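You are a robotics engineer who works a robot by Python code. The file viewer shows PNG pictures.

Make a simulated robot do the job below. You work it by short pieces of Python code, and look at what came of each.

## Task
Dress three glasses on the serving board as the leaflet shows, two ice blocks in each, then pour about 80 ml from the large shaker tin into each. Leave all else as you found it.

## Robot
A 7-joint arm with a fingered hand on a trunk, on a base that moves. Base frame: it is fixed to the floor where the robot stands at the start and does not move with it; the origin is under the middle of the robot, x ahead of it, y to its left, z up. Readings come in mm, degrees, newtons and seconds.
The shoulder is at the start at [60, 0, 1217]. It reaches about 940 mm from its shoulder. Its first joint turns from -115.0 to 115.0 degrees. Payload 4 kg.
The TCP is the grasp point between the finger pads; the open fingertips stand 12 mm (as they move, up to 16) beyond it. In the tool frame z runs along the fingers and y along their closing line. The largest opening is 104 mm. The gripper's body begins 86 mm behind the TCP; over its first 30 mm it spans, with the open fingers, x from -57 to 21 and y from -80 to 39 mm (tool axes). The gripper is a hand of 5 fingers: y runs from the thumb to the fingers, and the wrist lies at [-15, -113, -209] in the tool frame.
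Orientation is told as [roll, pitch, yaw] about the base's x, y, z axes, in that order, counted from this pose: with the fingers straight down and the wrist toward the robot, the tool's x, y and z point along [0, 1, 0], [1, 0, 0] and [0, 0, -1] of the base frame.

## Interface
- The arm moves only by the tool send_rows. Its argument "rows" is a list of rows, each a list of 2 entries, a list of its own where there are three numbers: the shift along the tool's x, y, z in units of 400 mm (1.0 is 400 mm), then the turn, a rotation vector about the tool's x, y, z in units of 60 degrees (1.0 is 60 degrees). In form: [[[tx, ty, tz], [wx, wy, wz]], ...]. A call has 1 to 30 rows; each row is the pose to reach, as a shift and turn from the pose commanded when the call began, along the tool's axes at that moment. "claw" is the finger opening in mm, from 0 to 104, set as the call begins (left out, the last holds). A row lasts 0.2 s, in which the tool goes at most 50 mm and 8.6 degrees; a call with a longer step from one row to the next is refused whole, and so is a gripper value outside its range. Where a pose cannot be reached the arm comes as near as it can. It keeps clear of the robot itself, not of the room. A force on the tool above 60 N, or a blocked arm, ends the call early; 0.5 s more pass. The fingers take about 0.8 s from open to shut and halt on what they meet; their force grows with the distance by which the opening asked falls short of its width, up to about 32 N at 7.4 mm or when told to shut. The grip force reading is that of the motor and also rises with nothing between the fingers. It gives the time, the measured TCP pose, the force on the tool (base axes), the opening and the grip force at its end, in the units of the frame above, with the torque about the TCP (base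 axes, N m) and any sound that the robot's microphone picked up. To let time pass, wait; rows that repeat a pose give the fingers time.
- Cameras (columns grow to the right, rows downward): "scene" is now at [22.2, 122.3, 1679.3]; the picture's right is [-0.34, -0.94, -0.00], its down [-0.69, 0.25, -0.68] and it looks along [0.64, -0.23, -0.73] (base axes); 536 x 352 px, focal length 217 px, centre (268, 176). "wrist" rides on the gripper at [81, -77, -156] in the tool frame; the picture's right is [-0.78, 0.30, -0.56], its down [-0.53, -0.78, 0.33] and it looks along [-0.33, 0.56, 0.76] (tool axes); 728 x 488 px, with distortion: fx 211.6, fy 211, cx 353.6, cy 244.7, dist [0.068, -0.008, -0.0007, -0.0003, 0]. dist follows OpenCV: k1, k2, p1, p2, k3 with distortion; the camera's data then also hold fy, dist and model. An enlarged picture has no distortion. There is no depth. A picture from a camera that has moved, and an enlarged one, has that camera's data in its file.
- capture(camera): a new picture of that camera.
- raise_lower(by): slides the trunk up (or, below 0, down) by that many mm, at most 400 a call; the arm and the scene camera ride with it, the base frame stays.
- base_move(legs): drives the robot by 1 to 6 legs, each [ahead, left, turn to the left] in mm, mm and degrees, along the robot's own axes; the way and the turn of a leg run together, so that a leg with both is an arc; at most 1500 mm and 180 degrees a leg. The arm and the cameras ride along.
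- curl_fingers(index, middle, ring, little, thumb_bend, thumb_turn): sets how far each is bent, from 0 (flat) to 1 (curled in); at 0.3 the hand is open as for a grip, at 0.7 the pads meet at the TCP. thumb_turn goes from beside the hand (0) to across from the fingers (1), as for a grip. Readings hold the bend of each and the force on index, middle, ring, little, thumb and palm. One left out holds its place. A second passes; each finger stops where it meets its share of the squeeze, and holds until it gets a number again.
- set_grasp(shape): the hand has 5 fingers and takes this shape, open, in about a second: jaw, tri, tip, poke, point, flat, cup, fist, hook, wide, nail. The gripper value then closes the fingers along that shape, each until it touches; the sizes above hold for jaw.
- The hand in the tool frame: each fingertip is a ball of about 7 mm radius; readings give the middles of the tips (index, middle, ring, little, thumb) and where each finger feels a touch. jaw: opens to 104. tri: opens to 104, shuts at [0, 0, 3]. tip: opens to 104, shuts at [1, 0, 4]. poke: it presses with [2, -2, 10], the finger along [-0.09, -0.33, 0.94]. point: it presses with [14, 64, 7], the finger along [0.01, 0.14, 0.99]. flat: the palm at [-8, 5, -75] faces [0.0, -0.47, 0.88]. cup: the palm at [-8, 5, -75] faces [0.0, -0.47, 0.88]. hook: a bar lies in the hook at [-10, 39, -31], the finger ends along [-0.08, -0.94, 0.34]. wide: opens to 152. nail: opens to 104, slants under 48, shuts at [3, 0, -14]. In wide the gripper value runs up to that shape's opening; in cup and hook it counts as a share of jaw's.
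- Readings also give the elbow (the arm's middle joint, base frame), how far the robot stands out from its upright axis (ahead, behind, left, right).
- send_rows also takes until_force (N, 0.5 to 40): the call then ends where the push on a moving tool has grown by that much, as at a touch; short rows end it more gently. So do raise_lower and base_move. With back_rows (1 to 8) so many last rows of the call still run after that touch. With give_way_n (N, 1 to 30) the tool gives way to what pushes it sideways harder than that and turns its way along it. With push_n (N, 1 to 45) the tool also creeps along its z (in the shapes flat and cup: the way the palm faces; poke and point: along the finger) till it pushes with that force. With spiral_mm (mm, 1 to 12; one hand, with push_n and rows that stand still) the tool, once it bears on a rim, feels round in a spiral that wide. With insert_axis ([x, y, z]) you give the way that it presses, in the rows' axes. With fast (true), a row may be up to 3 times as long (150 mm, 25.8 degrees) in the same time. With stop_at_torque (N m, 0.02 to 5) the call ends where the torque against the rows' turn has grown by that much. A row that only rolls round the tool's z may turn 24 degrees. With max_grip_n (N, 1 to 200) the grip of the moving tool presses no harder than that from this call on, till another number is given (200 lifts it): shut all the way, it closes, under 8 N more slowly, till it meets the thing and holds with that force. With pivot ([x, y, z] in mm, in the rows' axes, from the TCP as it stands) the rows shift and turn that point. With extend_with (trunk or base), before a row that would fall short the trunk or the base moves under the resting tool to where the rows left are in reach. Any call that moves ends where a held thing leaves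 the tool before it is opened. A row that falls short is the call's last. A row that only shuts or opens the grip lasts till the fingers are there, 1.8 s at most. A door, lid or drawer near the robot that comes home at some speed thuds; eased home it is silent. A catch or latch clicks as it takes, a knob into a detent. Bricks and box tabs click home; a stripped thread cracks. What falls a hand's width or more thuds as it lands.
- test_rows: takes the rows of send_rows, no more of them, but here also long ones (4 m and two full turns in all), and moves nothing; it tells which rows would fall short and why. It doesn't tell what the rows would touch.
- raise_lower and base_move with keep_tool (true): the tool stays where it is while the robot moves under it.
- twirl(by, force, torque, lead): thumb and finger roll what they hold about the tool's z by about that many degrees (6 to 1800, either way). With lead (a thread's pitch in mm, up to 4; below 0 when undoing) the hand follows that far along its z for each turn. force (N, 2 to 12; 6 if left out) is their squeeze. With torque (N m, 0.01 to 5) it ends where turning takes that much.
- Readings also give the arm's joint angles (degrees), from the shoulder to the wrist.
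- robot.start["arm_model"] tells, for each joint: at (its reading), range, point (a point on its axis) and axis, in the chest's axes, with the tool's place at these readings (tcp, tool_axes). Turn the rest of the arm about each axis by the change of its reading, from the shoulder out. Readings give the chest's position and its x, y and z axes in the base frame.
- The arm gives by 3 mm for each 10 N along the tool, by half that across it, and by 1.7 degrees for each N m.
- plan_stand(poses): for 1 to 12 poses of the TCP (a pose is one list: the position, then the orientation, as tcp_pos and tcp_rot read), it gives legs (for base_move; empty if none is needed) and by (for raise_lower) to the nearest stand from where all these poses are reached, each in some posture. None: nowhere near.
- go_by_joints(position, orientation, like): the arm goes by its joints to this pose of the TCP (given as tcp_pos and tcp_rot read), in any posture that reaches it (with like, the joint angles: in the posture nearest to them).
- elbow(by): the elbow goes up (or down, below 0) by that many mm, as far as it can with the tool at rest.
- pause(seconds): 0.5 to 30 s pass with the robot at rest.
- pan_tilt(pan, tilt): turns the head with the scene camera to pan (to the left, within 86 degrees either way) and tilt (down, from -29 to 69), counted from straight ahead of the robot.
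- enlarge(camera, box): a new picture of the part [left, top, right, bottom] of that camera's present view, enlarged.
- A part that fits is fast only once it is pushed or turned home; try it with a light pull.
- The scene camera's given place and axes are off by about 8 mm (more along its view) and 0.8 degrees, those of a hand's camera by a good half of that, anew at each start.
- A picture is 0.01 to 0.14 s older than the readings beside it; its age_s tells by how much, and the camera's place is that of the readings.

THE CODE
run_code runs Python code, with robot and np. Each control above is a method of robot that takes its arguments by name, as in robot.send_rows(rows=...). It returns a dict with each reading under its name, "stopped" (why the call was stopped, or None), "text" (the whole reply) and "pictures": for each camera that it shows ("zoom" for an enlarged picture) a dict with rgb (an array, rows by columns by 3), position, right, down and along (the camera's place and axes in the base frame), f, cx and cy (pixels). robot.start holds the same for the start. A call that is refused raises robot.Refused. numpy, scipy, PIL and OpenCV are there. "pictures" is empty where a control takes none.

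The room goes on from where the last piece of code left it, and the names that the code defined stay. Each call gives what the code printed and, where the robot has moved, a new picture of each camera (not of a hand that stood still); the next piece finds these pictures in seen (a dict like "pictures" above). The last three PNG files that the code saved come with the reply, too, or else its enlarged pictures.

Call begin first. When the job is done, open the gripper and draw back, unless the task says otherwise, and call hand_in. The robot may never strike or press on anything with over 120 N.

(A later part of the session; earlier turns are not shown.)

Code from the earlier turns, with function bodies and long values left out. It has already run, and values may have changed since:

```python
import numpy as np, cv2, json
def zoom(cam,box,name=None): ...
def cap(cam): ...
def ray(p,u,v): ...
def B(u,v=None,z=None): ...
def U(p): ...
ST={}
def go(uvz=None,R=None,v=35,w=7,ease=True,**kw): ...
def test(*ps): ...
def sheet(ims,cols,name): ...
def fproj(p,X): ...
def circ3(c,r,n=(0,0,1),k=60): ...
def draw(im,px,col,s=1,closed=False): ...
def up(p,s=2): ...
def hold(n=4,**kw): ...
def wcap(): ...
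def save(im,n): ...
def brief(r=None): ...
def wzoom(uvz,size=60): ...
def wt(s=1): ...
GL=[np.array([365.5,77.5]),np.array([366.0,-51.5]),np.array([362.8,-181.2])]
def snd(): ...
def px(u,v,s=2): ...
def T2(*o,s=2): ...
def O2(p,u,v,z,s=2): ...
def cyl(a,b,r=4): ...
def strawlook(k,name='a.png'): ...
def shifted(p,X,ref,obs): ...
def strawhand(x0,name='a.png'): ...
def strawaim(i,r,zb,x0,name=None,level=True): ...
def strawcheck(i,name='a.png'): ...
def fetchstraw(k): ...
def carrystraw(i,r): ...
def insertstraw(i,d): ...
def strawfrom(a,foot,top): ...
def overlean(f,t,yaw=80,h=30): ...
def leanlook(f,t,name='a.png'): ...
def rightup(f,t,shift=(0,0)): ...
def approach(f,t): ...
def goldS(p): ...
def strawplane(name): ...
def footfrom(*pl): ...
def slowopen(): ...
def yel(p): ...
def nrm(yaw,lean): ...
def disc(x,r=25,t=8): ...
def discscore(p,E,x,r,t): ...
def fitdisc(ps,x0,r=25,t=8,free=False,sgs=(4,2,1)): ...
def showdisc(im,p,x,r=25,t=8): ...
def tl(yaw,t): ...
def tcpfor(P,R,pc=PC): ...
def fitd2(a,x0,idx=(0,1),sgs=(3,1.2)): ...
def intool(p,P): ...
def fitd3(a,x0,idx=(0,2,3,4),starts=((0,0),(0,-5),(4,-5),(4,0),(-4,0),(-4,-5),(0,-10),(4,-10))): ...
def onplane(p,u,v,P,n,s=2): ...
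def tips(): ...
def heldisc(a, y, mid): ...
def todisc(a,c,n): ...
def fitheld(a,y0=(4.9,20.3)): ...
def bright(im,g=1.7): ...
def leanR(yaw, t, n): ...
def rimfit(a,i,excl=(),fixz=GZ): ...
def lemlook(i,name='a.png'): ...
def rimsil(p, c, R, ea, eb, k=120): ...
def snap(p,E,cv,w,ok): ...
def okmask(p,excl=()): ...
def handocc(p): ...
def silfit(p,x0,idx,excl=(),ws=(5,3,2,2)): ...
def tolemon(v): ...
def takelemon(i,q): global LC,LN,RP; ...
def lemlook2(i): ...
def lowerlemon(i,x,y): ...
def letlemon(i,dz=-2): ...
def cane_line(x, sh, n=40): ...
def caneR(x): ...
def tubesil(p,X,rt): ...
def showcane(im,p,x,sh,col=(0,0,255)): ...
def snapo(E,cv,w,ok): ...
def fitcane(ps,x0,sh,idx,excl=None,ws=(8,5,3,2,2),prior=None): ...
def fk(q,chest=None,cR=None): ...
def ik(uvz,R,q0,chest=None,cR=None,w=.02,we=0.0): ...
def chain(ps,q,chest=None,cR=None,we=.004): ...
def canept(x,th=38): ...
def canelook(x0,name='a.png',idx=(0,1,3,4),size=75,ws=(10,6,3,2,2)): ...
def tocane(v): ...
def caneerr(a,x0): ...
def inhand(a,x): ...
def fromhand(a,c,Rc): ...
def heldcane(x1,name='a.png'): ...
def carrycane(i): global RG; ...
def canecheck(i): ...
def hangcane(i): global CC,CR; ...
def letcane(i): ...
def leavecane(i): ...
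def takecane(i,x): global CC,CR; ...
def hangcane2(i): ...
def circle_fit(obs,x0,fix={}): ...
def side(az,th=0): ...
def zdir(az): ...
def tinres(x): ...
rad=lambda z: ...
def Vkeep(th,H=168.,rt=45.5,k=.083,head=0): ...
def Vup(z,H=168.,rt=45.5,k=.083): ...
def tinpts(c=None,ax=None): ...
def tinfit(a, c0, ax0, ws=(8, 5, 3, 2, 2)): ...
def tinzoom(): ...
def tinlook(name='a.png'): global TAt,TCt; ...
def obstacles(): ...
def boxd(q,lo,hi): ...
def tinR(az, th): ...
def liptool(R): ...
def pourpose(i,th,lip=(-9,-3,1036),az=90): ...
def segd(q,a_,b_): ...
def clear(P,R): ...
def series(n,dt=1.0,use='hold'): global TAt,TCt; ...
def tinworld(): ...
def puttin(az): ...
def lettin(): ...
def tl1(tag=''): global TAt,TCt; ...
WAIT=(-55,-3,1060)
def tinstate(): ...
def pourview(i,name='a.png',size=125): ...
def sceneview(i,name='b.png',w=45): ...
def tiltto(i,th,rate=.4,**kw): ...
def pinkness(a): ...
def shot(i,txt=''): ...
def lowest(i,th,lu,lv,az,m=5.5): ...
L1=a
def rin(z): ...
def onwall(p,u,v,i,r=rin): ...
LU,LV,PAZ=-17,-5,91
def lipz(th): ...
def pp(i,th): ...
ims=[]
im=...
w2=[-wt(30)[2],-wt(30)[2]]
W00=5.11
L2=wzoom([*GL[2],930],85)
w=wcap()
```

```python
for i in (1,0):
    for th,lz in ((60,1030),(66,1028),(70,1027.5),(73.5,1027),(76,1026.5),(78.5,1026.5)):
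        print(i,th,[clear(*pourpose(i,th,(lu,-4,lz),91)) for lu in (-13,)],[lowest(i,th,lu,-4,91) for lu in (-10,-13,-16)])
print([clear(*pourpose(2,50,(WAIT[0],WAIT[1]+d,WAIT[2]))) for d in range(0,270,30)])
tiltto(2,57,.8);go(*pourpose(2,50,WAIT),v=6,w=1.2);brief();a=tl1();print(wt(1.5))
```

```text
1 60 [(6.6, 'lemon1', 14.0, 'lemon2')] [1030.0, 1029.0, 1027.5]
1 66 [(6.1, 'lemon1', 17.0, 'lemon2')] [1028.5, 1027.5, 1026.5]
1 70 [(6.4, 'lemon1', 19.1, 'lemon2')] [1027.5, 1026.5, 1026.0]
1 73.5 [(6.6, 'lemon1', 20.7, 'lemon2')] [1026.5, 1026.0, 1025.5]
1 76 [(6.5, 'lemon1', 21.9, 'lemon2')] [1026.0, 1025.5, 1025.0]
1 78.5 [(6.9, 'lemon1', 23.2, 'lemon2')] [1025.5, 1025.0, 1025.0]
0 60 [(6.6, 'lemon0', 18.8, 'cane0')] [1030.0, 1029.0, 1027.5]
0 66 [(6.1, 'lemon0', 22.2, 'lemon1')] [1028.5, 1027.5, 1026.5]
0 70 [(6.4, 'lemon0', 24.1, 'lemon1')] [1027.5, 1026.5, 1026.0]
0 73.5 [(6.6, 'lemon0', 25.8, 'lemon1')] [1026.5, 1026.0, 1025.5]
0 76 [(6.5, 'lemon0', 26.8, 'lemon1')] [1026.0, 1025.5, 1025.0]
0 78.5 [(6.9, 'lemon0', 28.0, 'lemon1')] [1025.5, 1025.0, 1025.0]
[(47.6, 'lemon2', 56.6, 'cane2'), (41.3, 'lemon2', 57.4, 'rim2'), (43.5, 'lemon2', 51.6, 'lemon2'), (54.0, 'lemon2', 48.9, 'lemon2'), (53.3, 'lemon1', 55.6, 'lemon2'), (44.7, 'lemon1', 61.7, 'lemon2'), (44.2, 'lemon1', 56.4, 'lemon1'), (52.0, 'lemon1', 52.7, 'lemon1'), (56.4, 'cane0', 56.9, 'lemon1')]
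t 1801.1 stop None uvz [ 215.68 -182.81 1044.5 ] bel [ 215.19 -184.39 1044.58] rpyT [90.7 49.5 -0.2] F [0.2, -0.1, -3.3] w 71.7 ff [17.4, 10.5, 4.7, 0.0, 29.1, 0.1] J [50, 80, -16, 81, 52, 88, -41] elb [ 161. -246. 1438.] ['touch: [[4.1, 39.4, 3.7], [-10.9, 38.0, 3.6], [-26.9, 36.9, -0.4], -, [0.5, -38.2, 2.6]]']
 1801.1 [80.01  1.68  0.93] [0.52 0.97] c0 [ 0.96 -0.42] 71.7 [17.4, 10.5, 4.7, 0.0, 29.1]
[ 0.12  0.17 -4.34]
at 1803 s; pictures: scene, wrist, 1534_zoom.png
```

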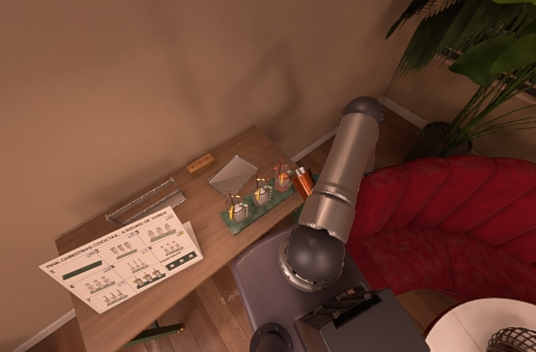

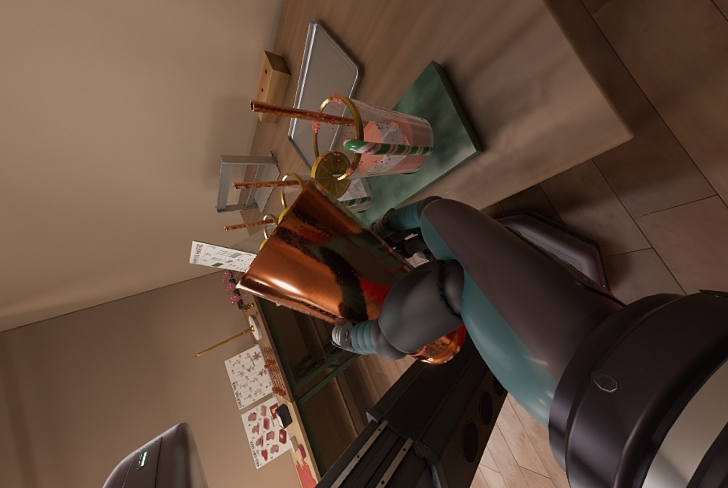

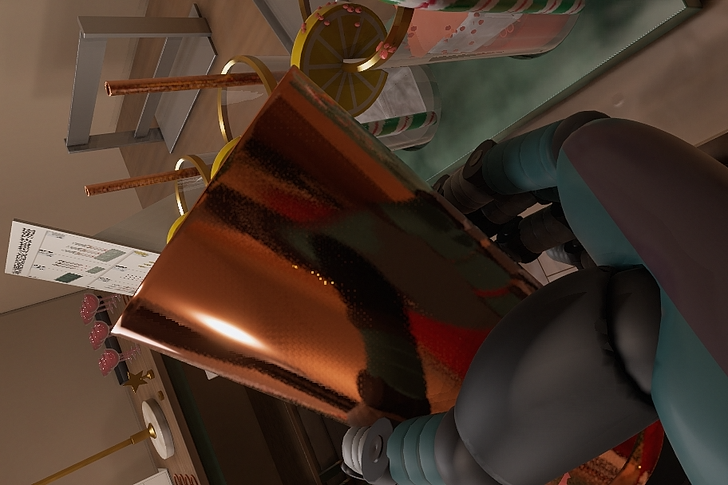

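```python
a=wzoom([*GL[2],945],125);save(bright(up(a),1.4),'a.png')
z=sceneview(2,'b.png',45)
P,R=pourpose(1,50,WAIT);print(test(P,R) if False else '')
go(P,R,v=8,w=1);brief();tl1()
a=wzoom([*GL[1],965],125);save(bright(up(a),1.4),'c.png')
```

```text
t 1809.3 stop None uvz [ 219.51  -55.45 1045.1 ] bel [ 219.26  -55.23 1044.74] rpyT [90.6 49.5 -0.2] F [0.7, -0.5, -4.0] w 71.7 ff [17.4, 10.4, 4.6, 0.0, 29.1, 0.1] J [44, 76, -12, 104, 58, 73, -53] elb [ 190. -226. 1463.] ['touch: [[5.2, 40.4, 3.2], [-11.2, 38.0, 4.3], [-26.4, 37.6, 0.0], -, [-0.1, -38.2, 3.5]]']
 1809.3 [80.   1.8  1.1] [0.49 0.96] c0 [ 1.13 -0.24] 71.7 [17.4, 10.4, 4.6, 0.0, 29.1]
at 1809 s; pictures: scene, wrist, a.png, b.png, c.png
```

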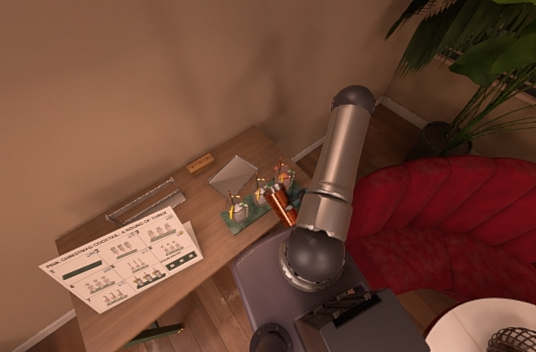

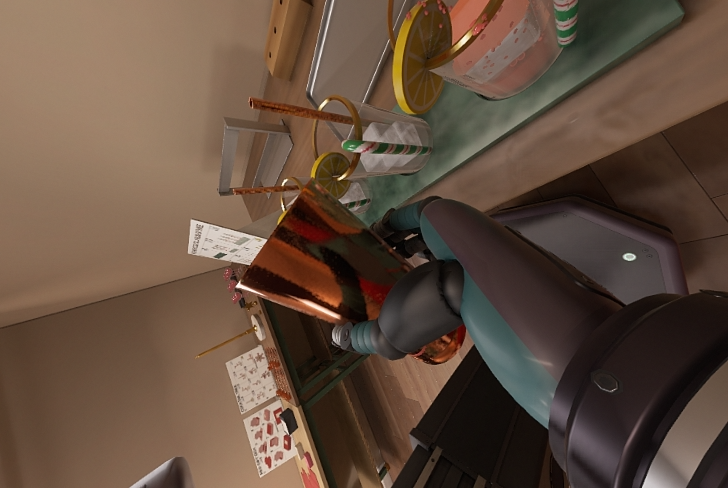

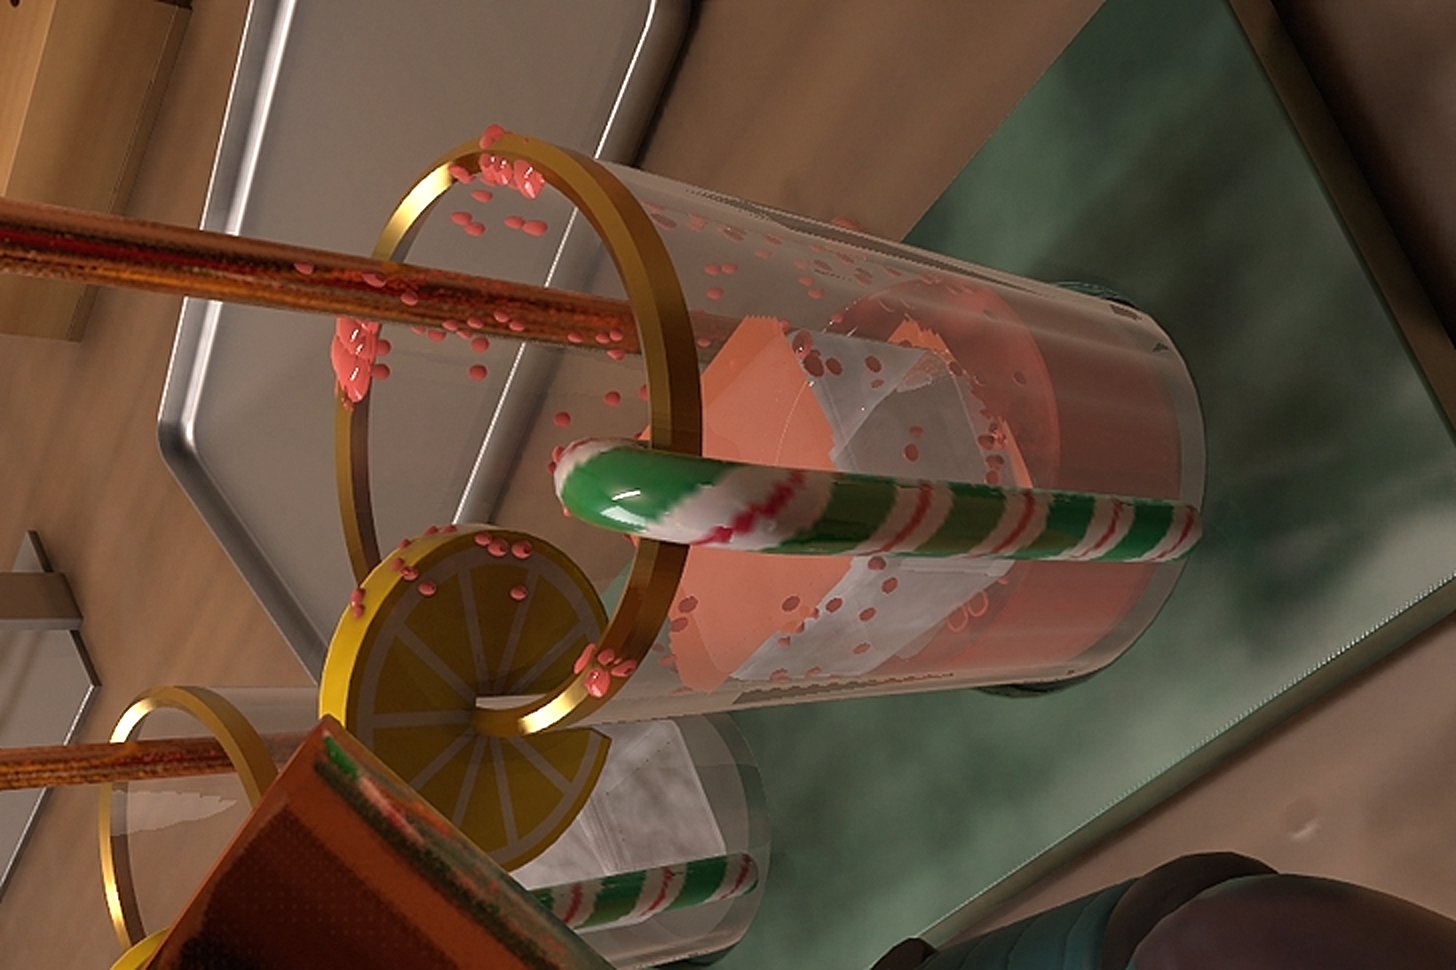

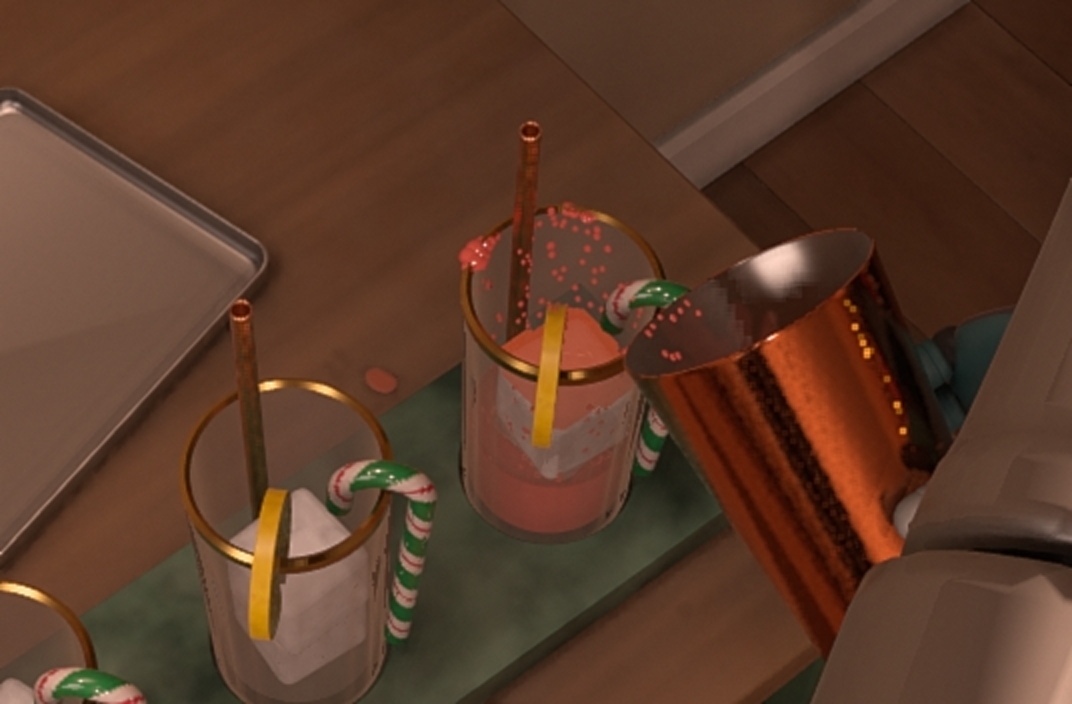

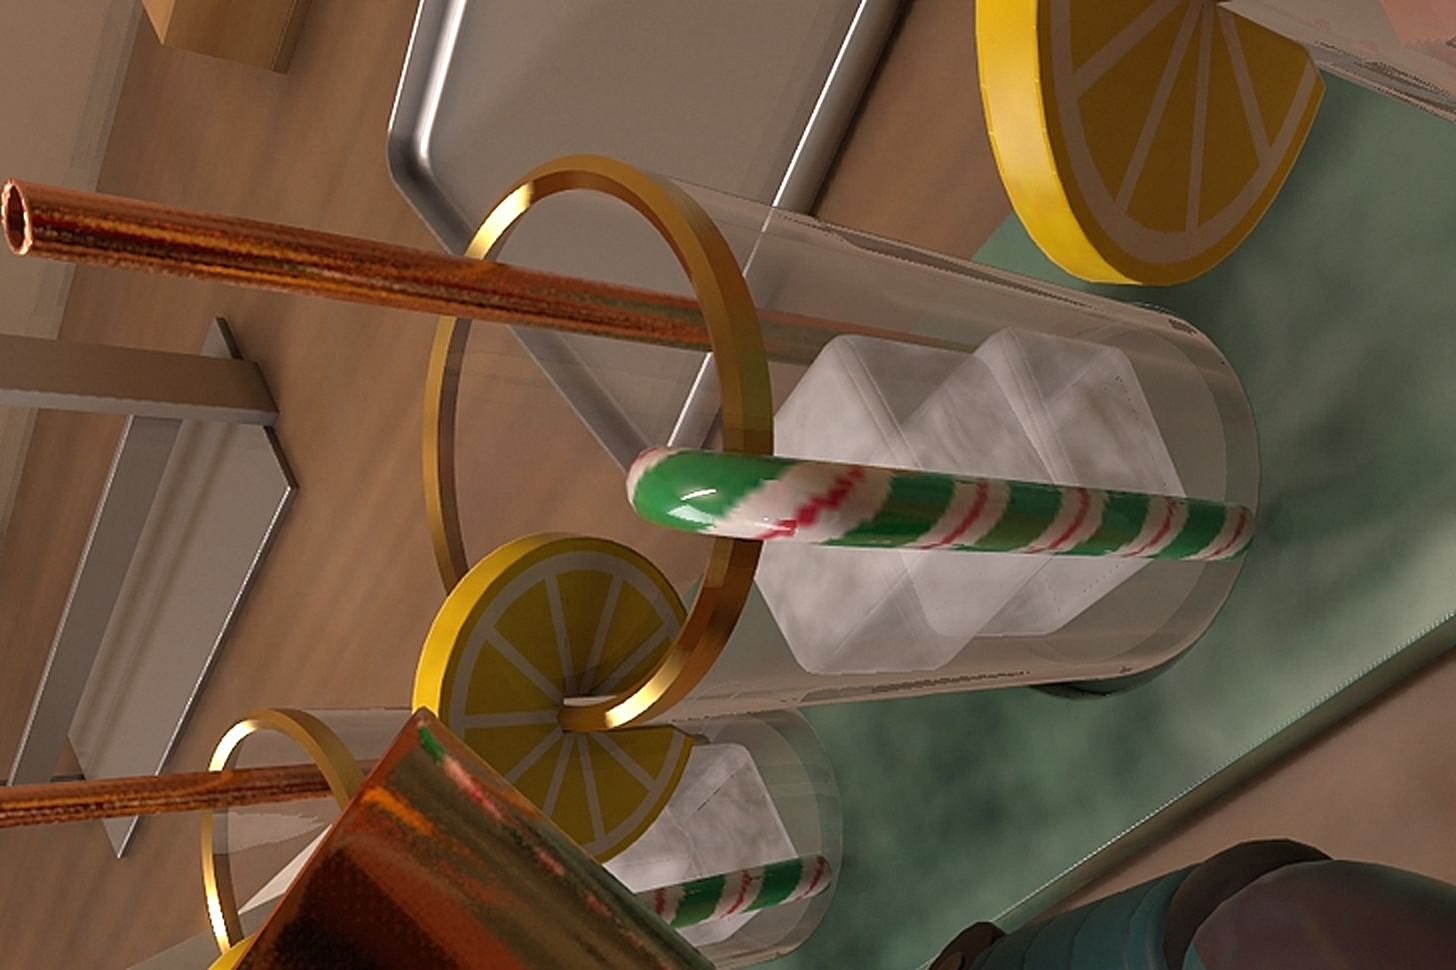

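```python
LU,LV,PAZ=-13.5,-4.5,91
def lipz(th): return float(np.interp(th,[50,56,62,66,70,74,79],[1041,1033,1029,1028,1027,1026.5,1025.5]))
go(*pp(1,60),v=4,w=.8,until_force=3);brief();tl1();tiltto(1,64,.5);hold(3);print(tinstate(),GL[1]);W0=[wt(30) for k in range(2)];print(W0);tl1()
a=pourview(1,'a.png');z=sceneview(1,'b.png',45)
```

```text
t 1814.2 stop None uvz [ 258.75  -58.85 1029.1 ] bel [ 259.26  -58.55 1030.87] rpyT [90.9 59.5  0.8] F [0.4, -0.3, -4.1] w 71.7 ff [17.6, 10.4, 4.7, 0.0, 29.0, 0.0] J [36, 76, -12, 99, 59, 72, -38] elb [ 225. -199. 1460.] ['touch: [[4.9, 39.8, 4.0], [-11.0, 38.2, 3.9], [-27.3, 37.2, -0.5], -, [0.1, -38.3, 2.5]]']
 1814.2 [80.02  1.82  1.08] [0.56 1.05] c0 [ 1.04 -0.38] 71.7 [17.6, 10.4, 4.7, 0.0, 29.0]
(np.float64(63.96829042699043), array([ 352.17,  -57.19, 1028.58])) [365.8 -52.6]
[array([-0.01,  0.01, -4.33]), array([ 0.  , -0.05, -4.35])]
 1877.0 [80.06  1.79  1.  ] [0.61 1.07] c0 [ 0.94 -0.49] 71.7 [17.6, 10.5, 4.7, 0.0, 28.8]
at 1877 s; pictures: scene, wrist, a.png, b.png
```

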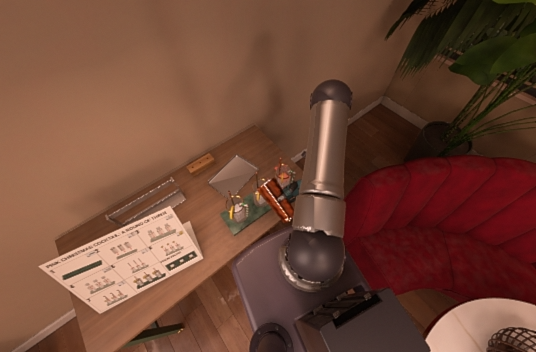

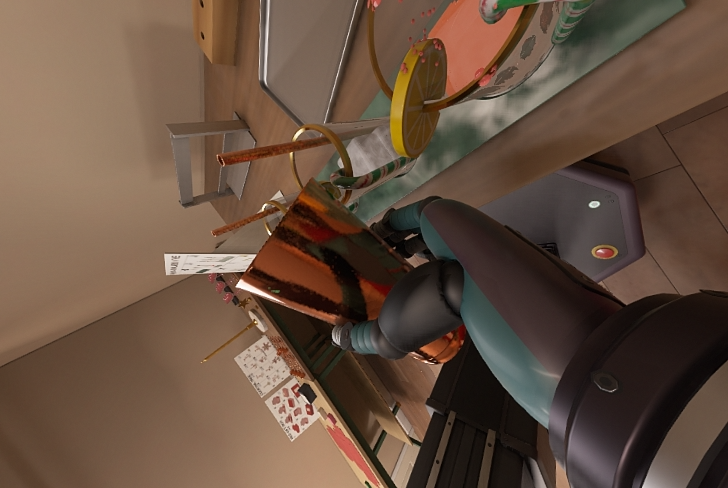

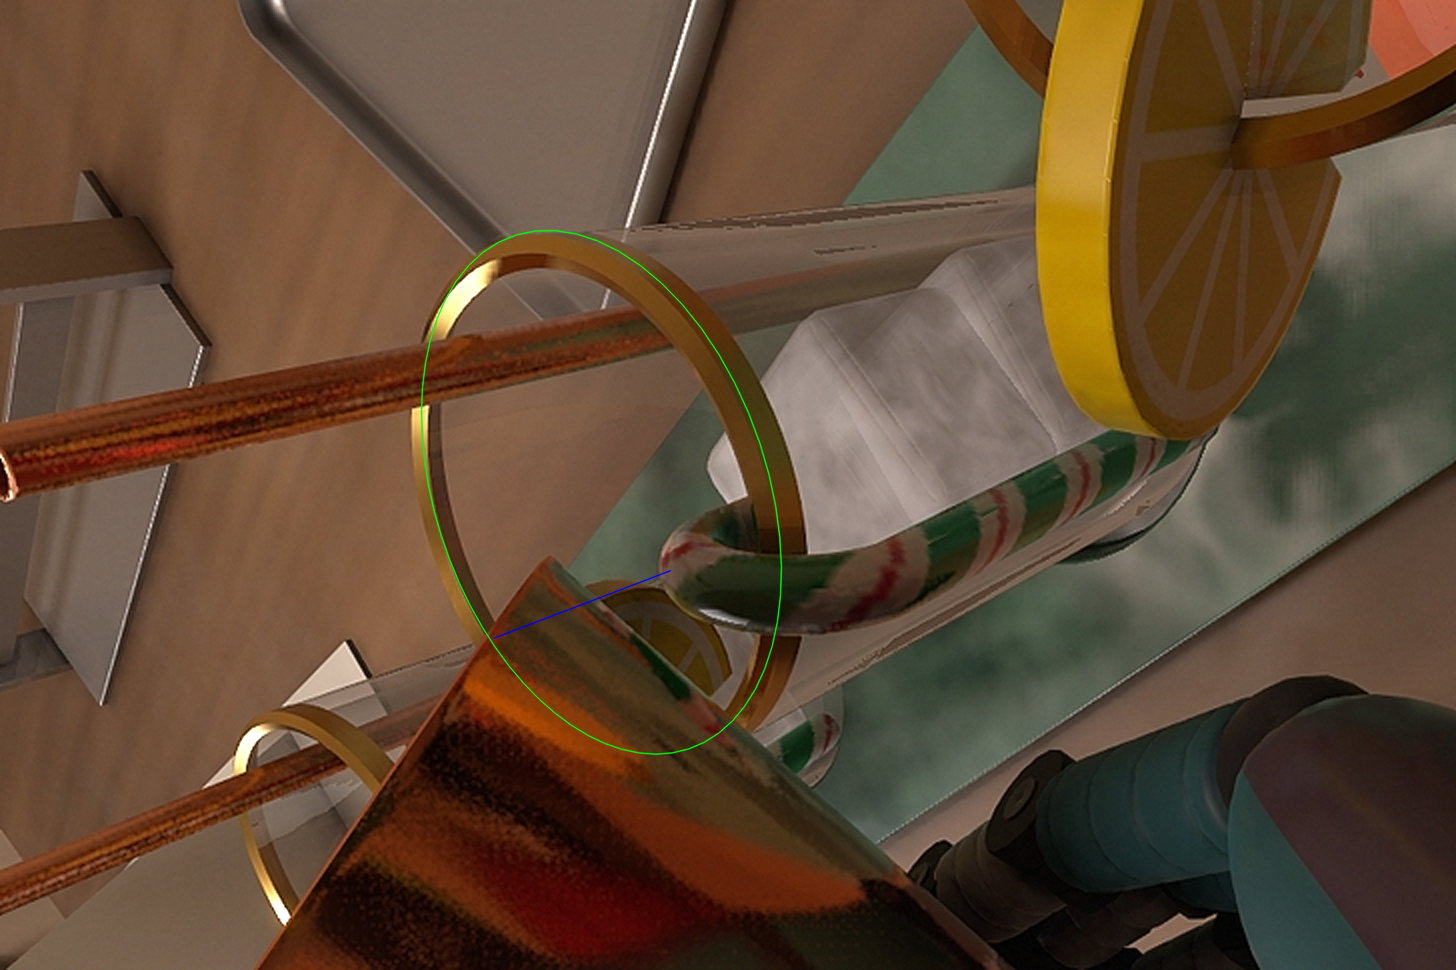

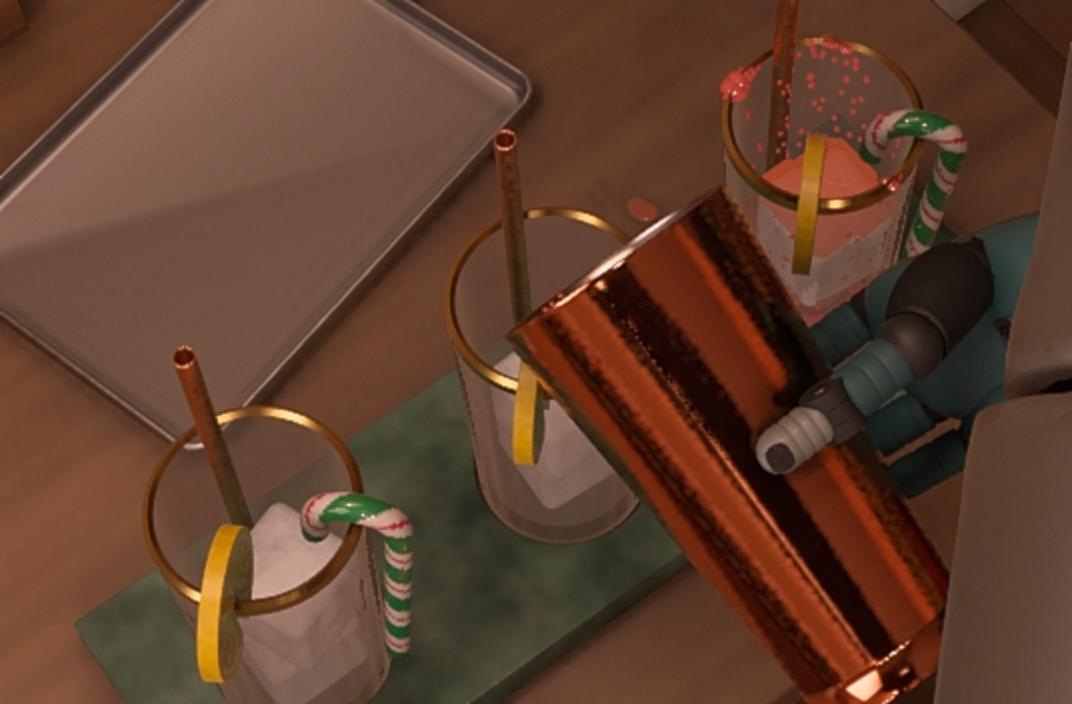

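```python
ims=[]
tiltto(1,68,.35)
for th in (69.8,71.2,72.2,72.9):
    tiltto(1,th,.16);a,im=shot(1,'%.1f t%.1f'%(th,ST['t']));ims.append(im)
hold(5,settle=False);a,im=shot(1,'hold t%.1f'%ST['t']);ims.append(im)
tiltto(1,68,.6);hold(4);a,im=shot(1,'back t%.1f'%ST['t']);ims.append(im)
save(np.vstack([np.hstack(ims[k:k+2]) for k in (0,2,4)]),'a.png')
W1=[wt(30) for k in range(2)];print(W1,(np.mean(W1,0)[2]-np.mean(W0,0)[2])/9.81*1000);tl1();print(tinstate())
a=pourview(1,'b.png');z=sceneview(1,'c.png',45)
```

```text
[array([ 0.04, -0.03, -3.71]), array([-0.02, -0.01, -3.66])] 66.76860346585114
 1956.7 [80.16  1.94  1.1 ] [0.76 1.23] c0 [ 0.87 -0.63] 71.7 [17.6, 10.2, 4.3, 0.0, 28.6]
(np.float64(68.19807071346844), array([ 352.28,  -56.84, 1027.27]))
at 1957 s; pictures: scene, wrist, a.png, b.png, c.png
```

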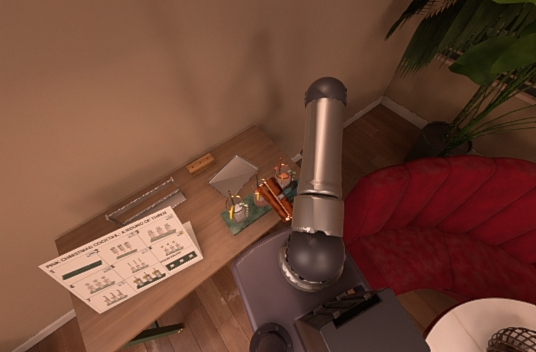

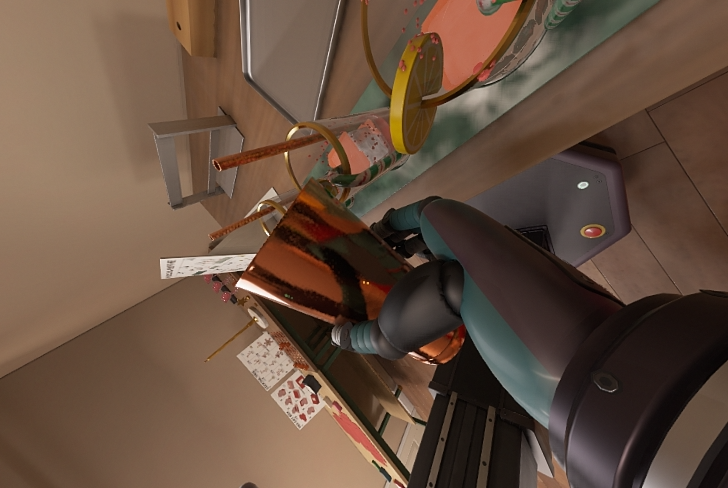

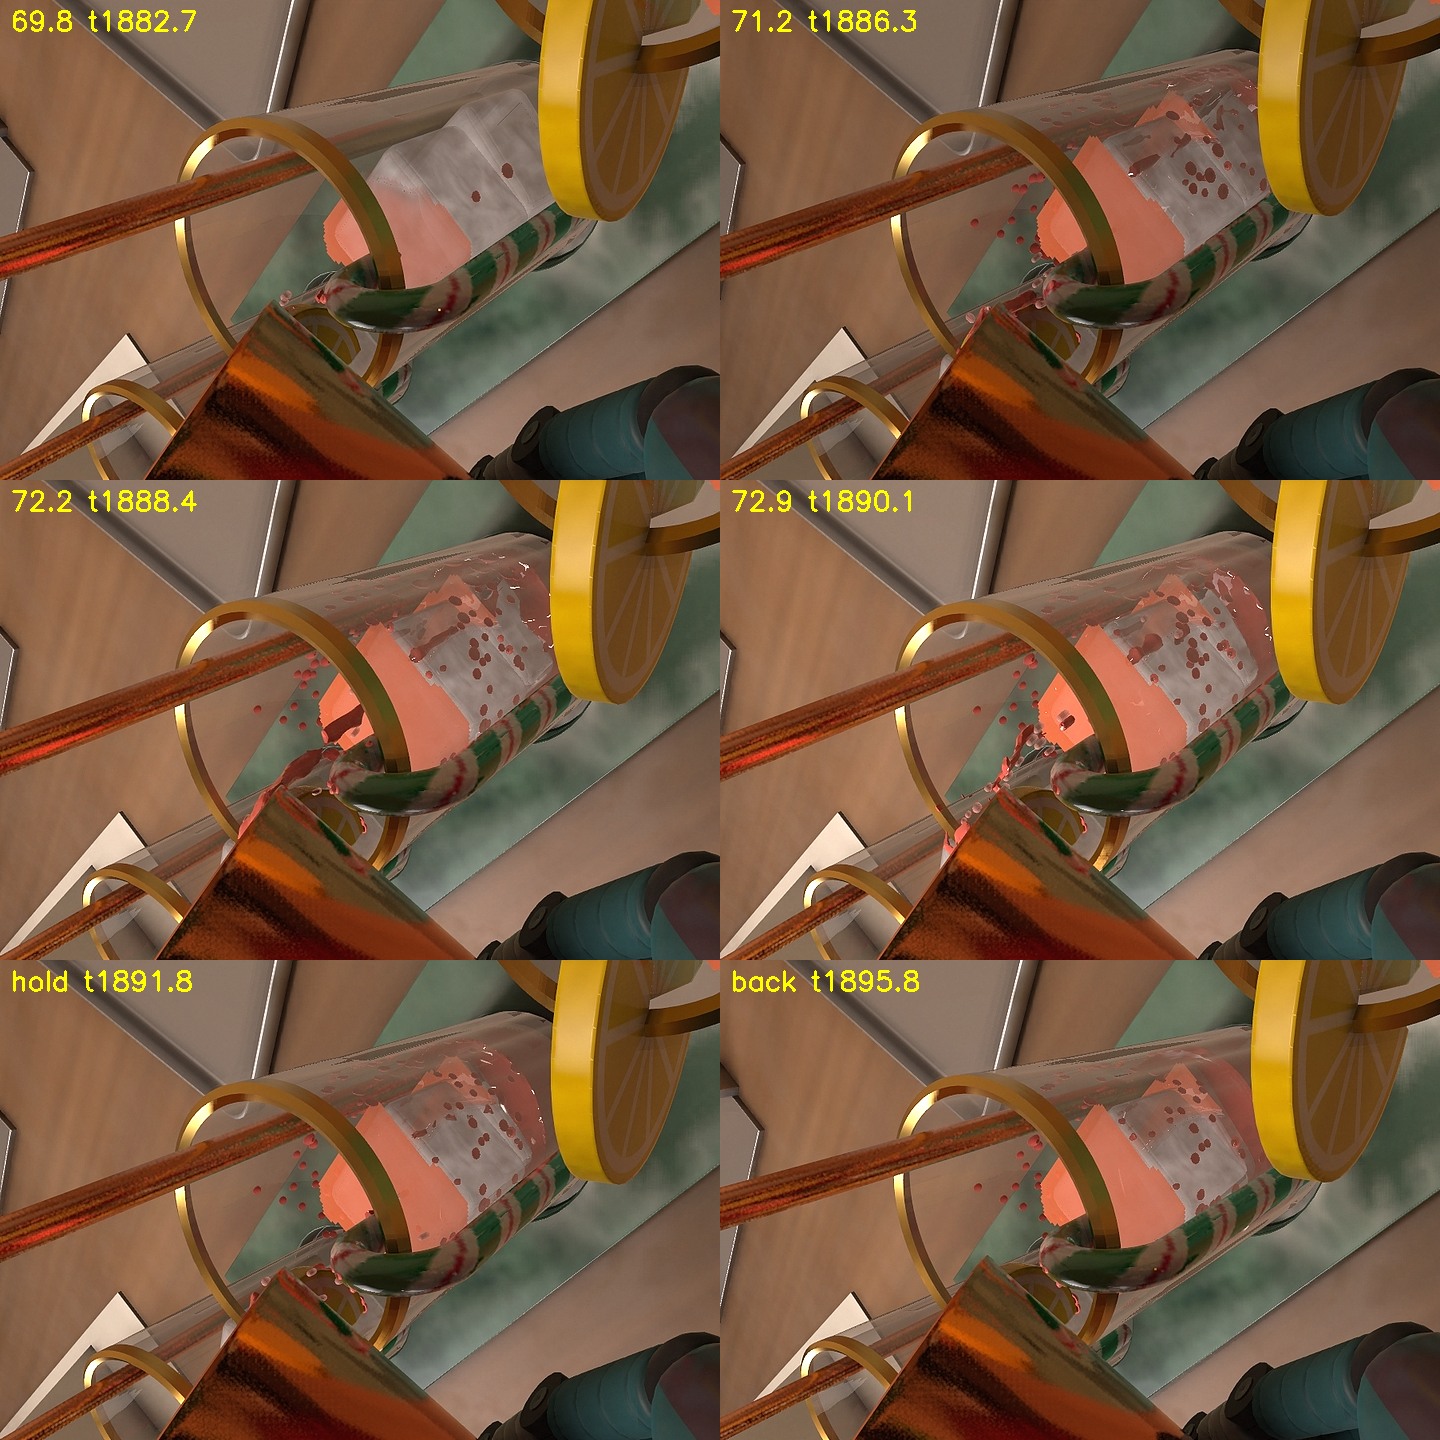

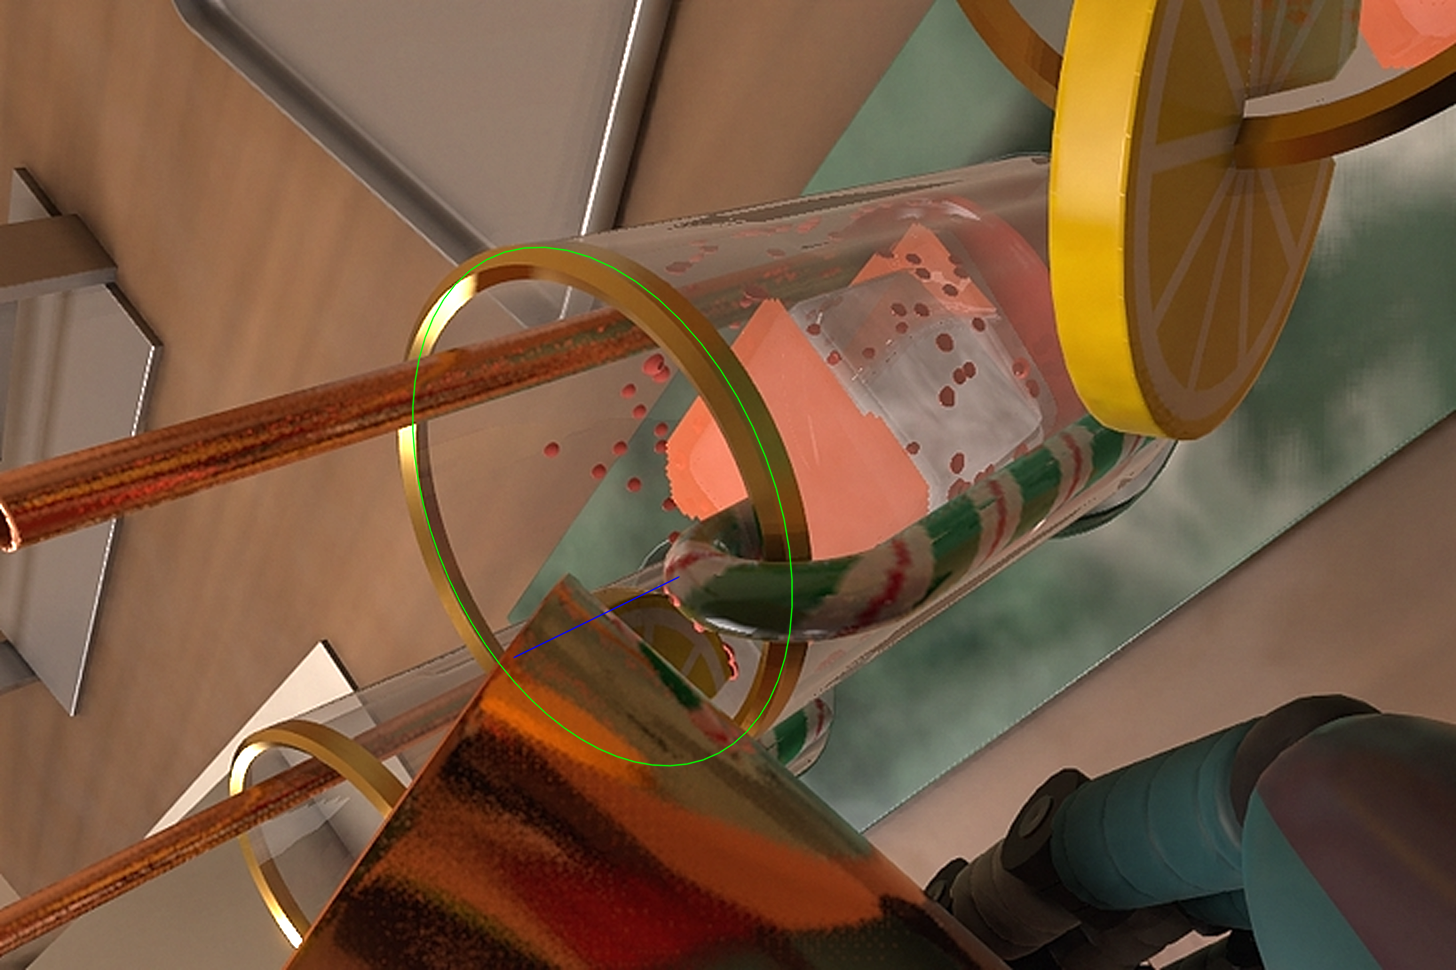

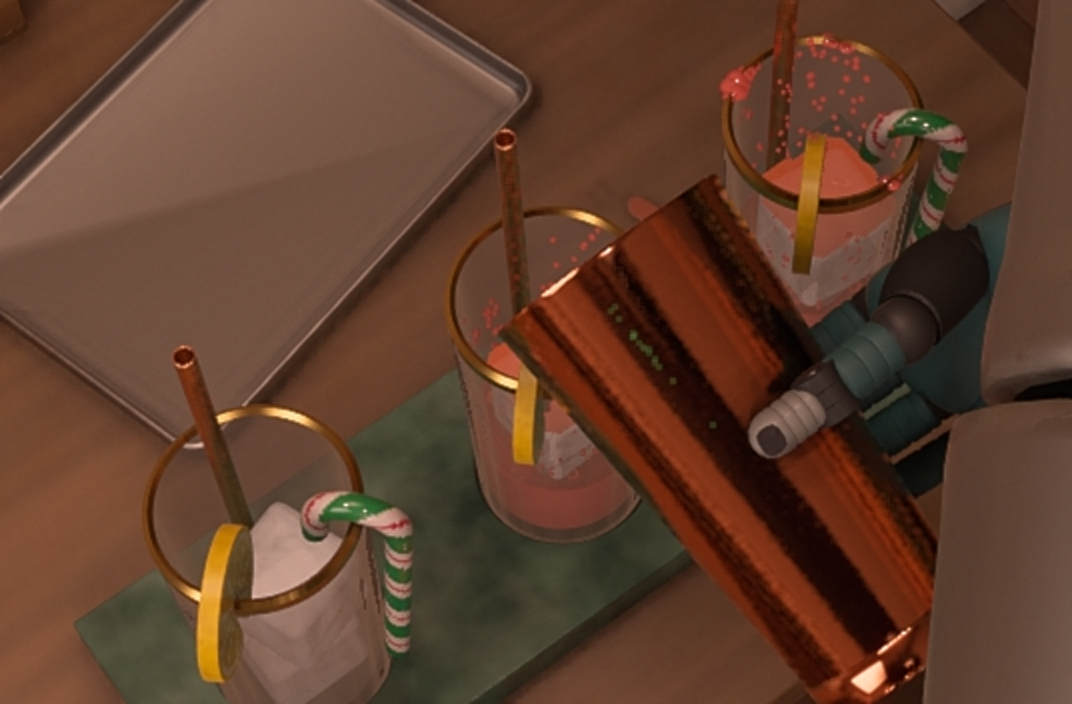

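```python
def levelview(i,name,w=18):
    s=cap('scene');c=fproj(s,B([*GL[i],875]))[0];z=zoom('scene',[int(c[0]-w),int(c[1]-w*.66),int(c[0]+w),int(c[1]+w*.66)])
    im=bright(up(z),1.6)
    for zz,col in ((853,(0,255,0)),(873,(0,255,255)),(893,(255,255,0))):
        r=31+ (zz-853)*5.5/147
        pts=fproj(z,B(circ3([*GL[i],zz],r)))*2
        for p in pts[::4]: cv2.circle(im,(int(p[0]),int(p[1])),2,col,-1)
    save(im,name);return z
z1=levelview(1,'a.png');W1+=[wt(30) for k in range(2)];print(W1)
```

```text
[array([ 0.04, -0.03, -3.71]), array([-0.02, -0.01, -3.66]), array([-0.01, -0.02, -3.69]), array([-0.07,  0.01, -3.65])]
at 2017 s; pictures: scene, wrist, a.png
```

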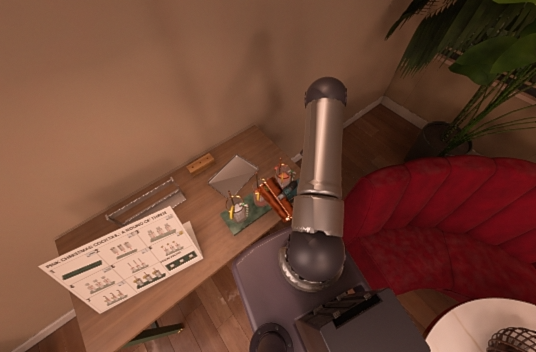

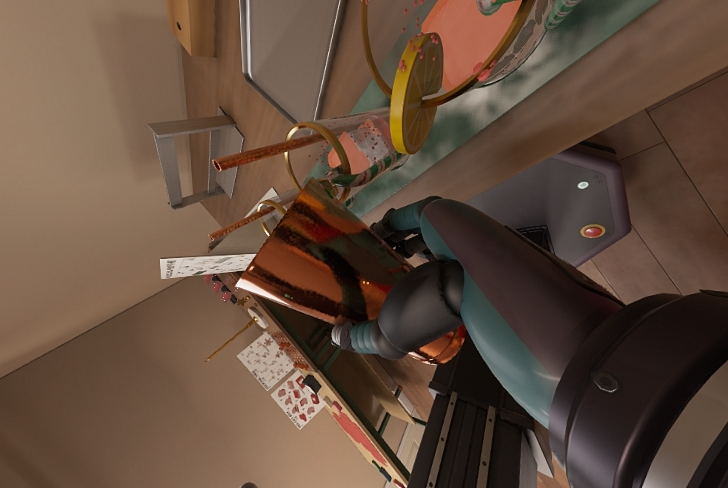

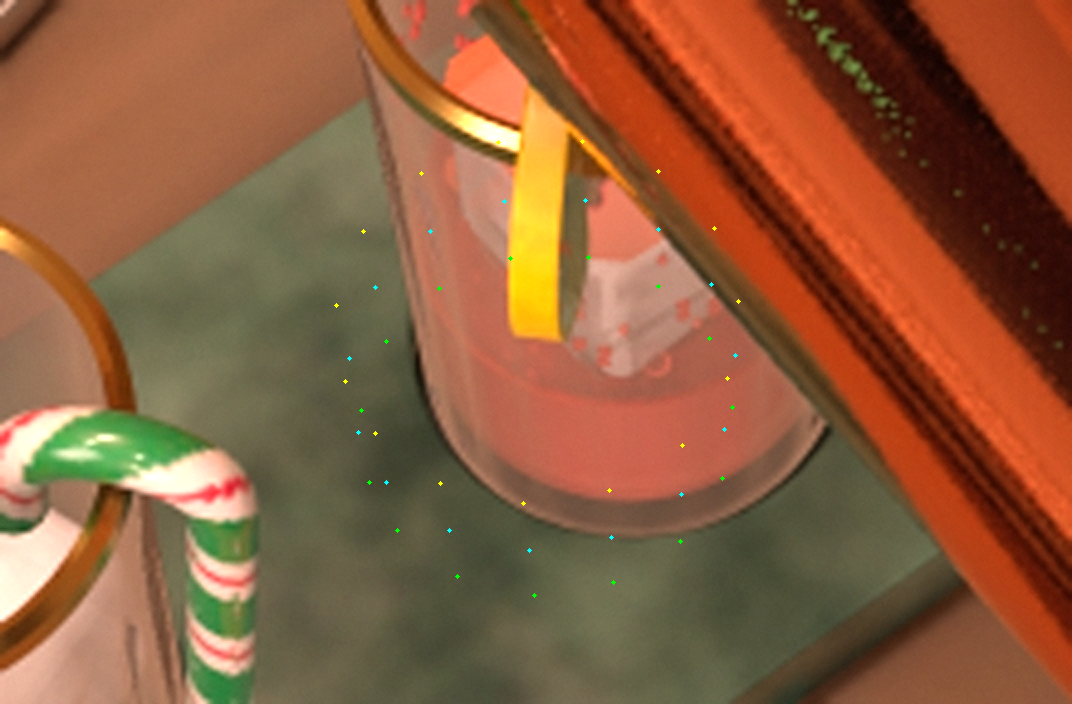

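```python
print(onwall(L2,1128,420,2),onwall(L2,1282,400,2))
ims=[]
tiltto(1,72.3,.35)
for th in (73.8,):
    tiltto(1,th,.16);a,im=shot(1,'%.1f t%.1f'%(th,ST['t']));ims.append(im)
hold(5,settle=False);a,im=shot(1,'hold t%.1f'%ST['t']);ims.append(im)
tiltto(1,69,.6);hold(4)
sheet(ims,2,'a.png')
W2=[wt(30) for k in range(3)];print(W2,(np.mean(W2,0)[2]-np.mean(W0,0)[2])/9.81*1000);tl1();print(tinstate())
a=pourview(1,'b.png');z=levelview(1,'c.png')
```

```text
[ 341.9  -208.58  898.83] [ 339.14 -204.44  854.31]
[array([ 0.04,  0.  , -3.5 ]), array([-0.02,  0.02, -3.52]), array([ 0.  ,  0.02, -3.44])] 86.98606863744479
 2117.6 [80.36  1.96  0.79] [0.8  1.05] c0 [ 0.84 -0.68] 71.7 [17.7, 10.1, 4.1, 0.0, 28.6]
(np.float64(69.14936733472192), array([ 352.39,  -57.5 , 1027.02]))
at 2118 s; pictures: scene, wrist, a.png, b.png, c.png
```

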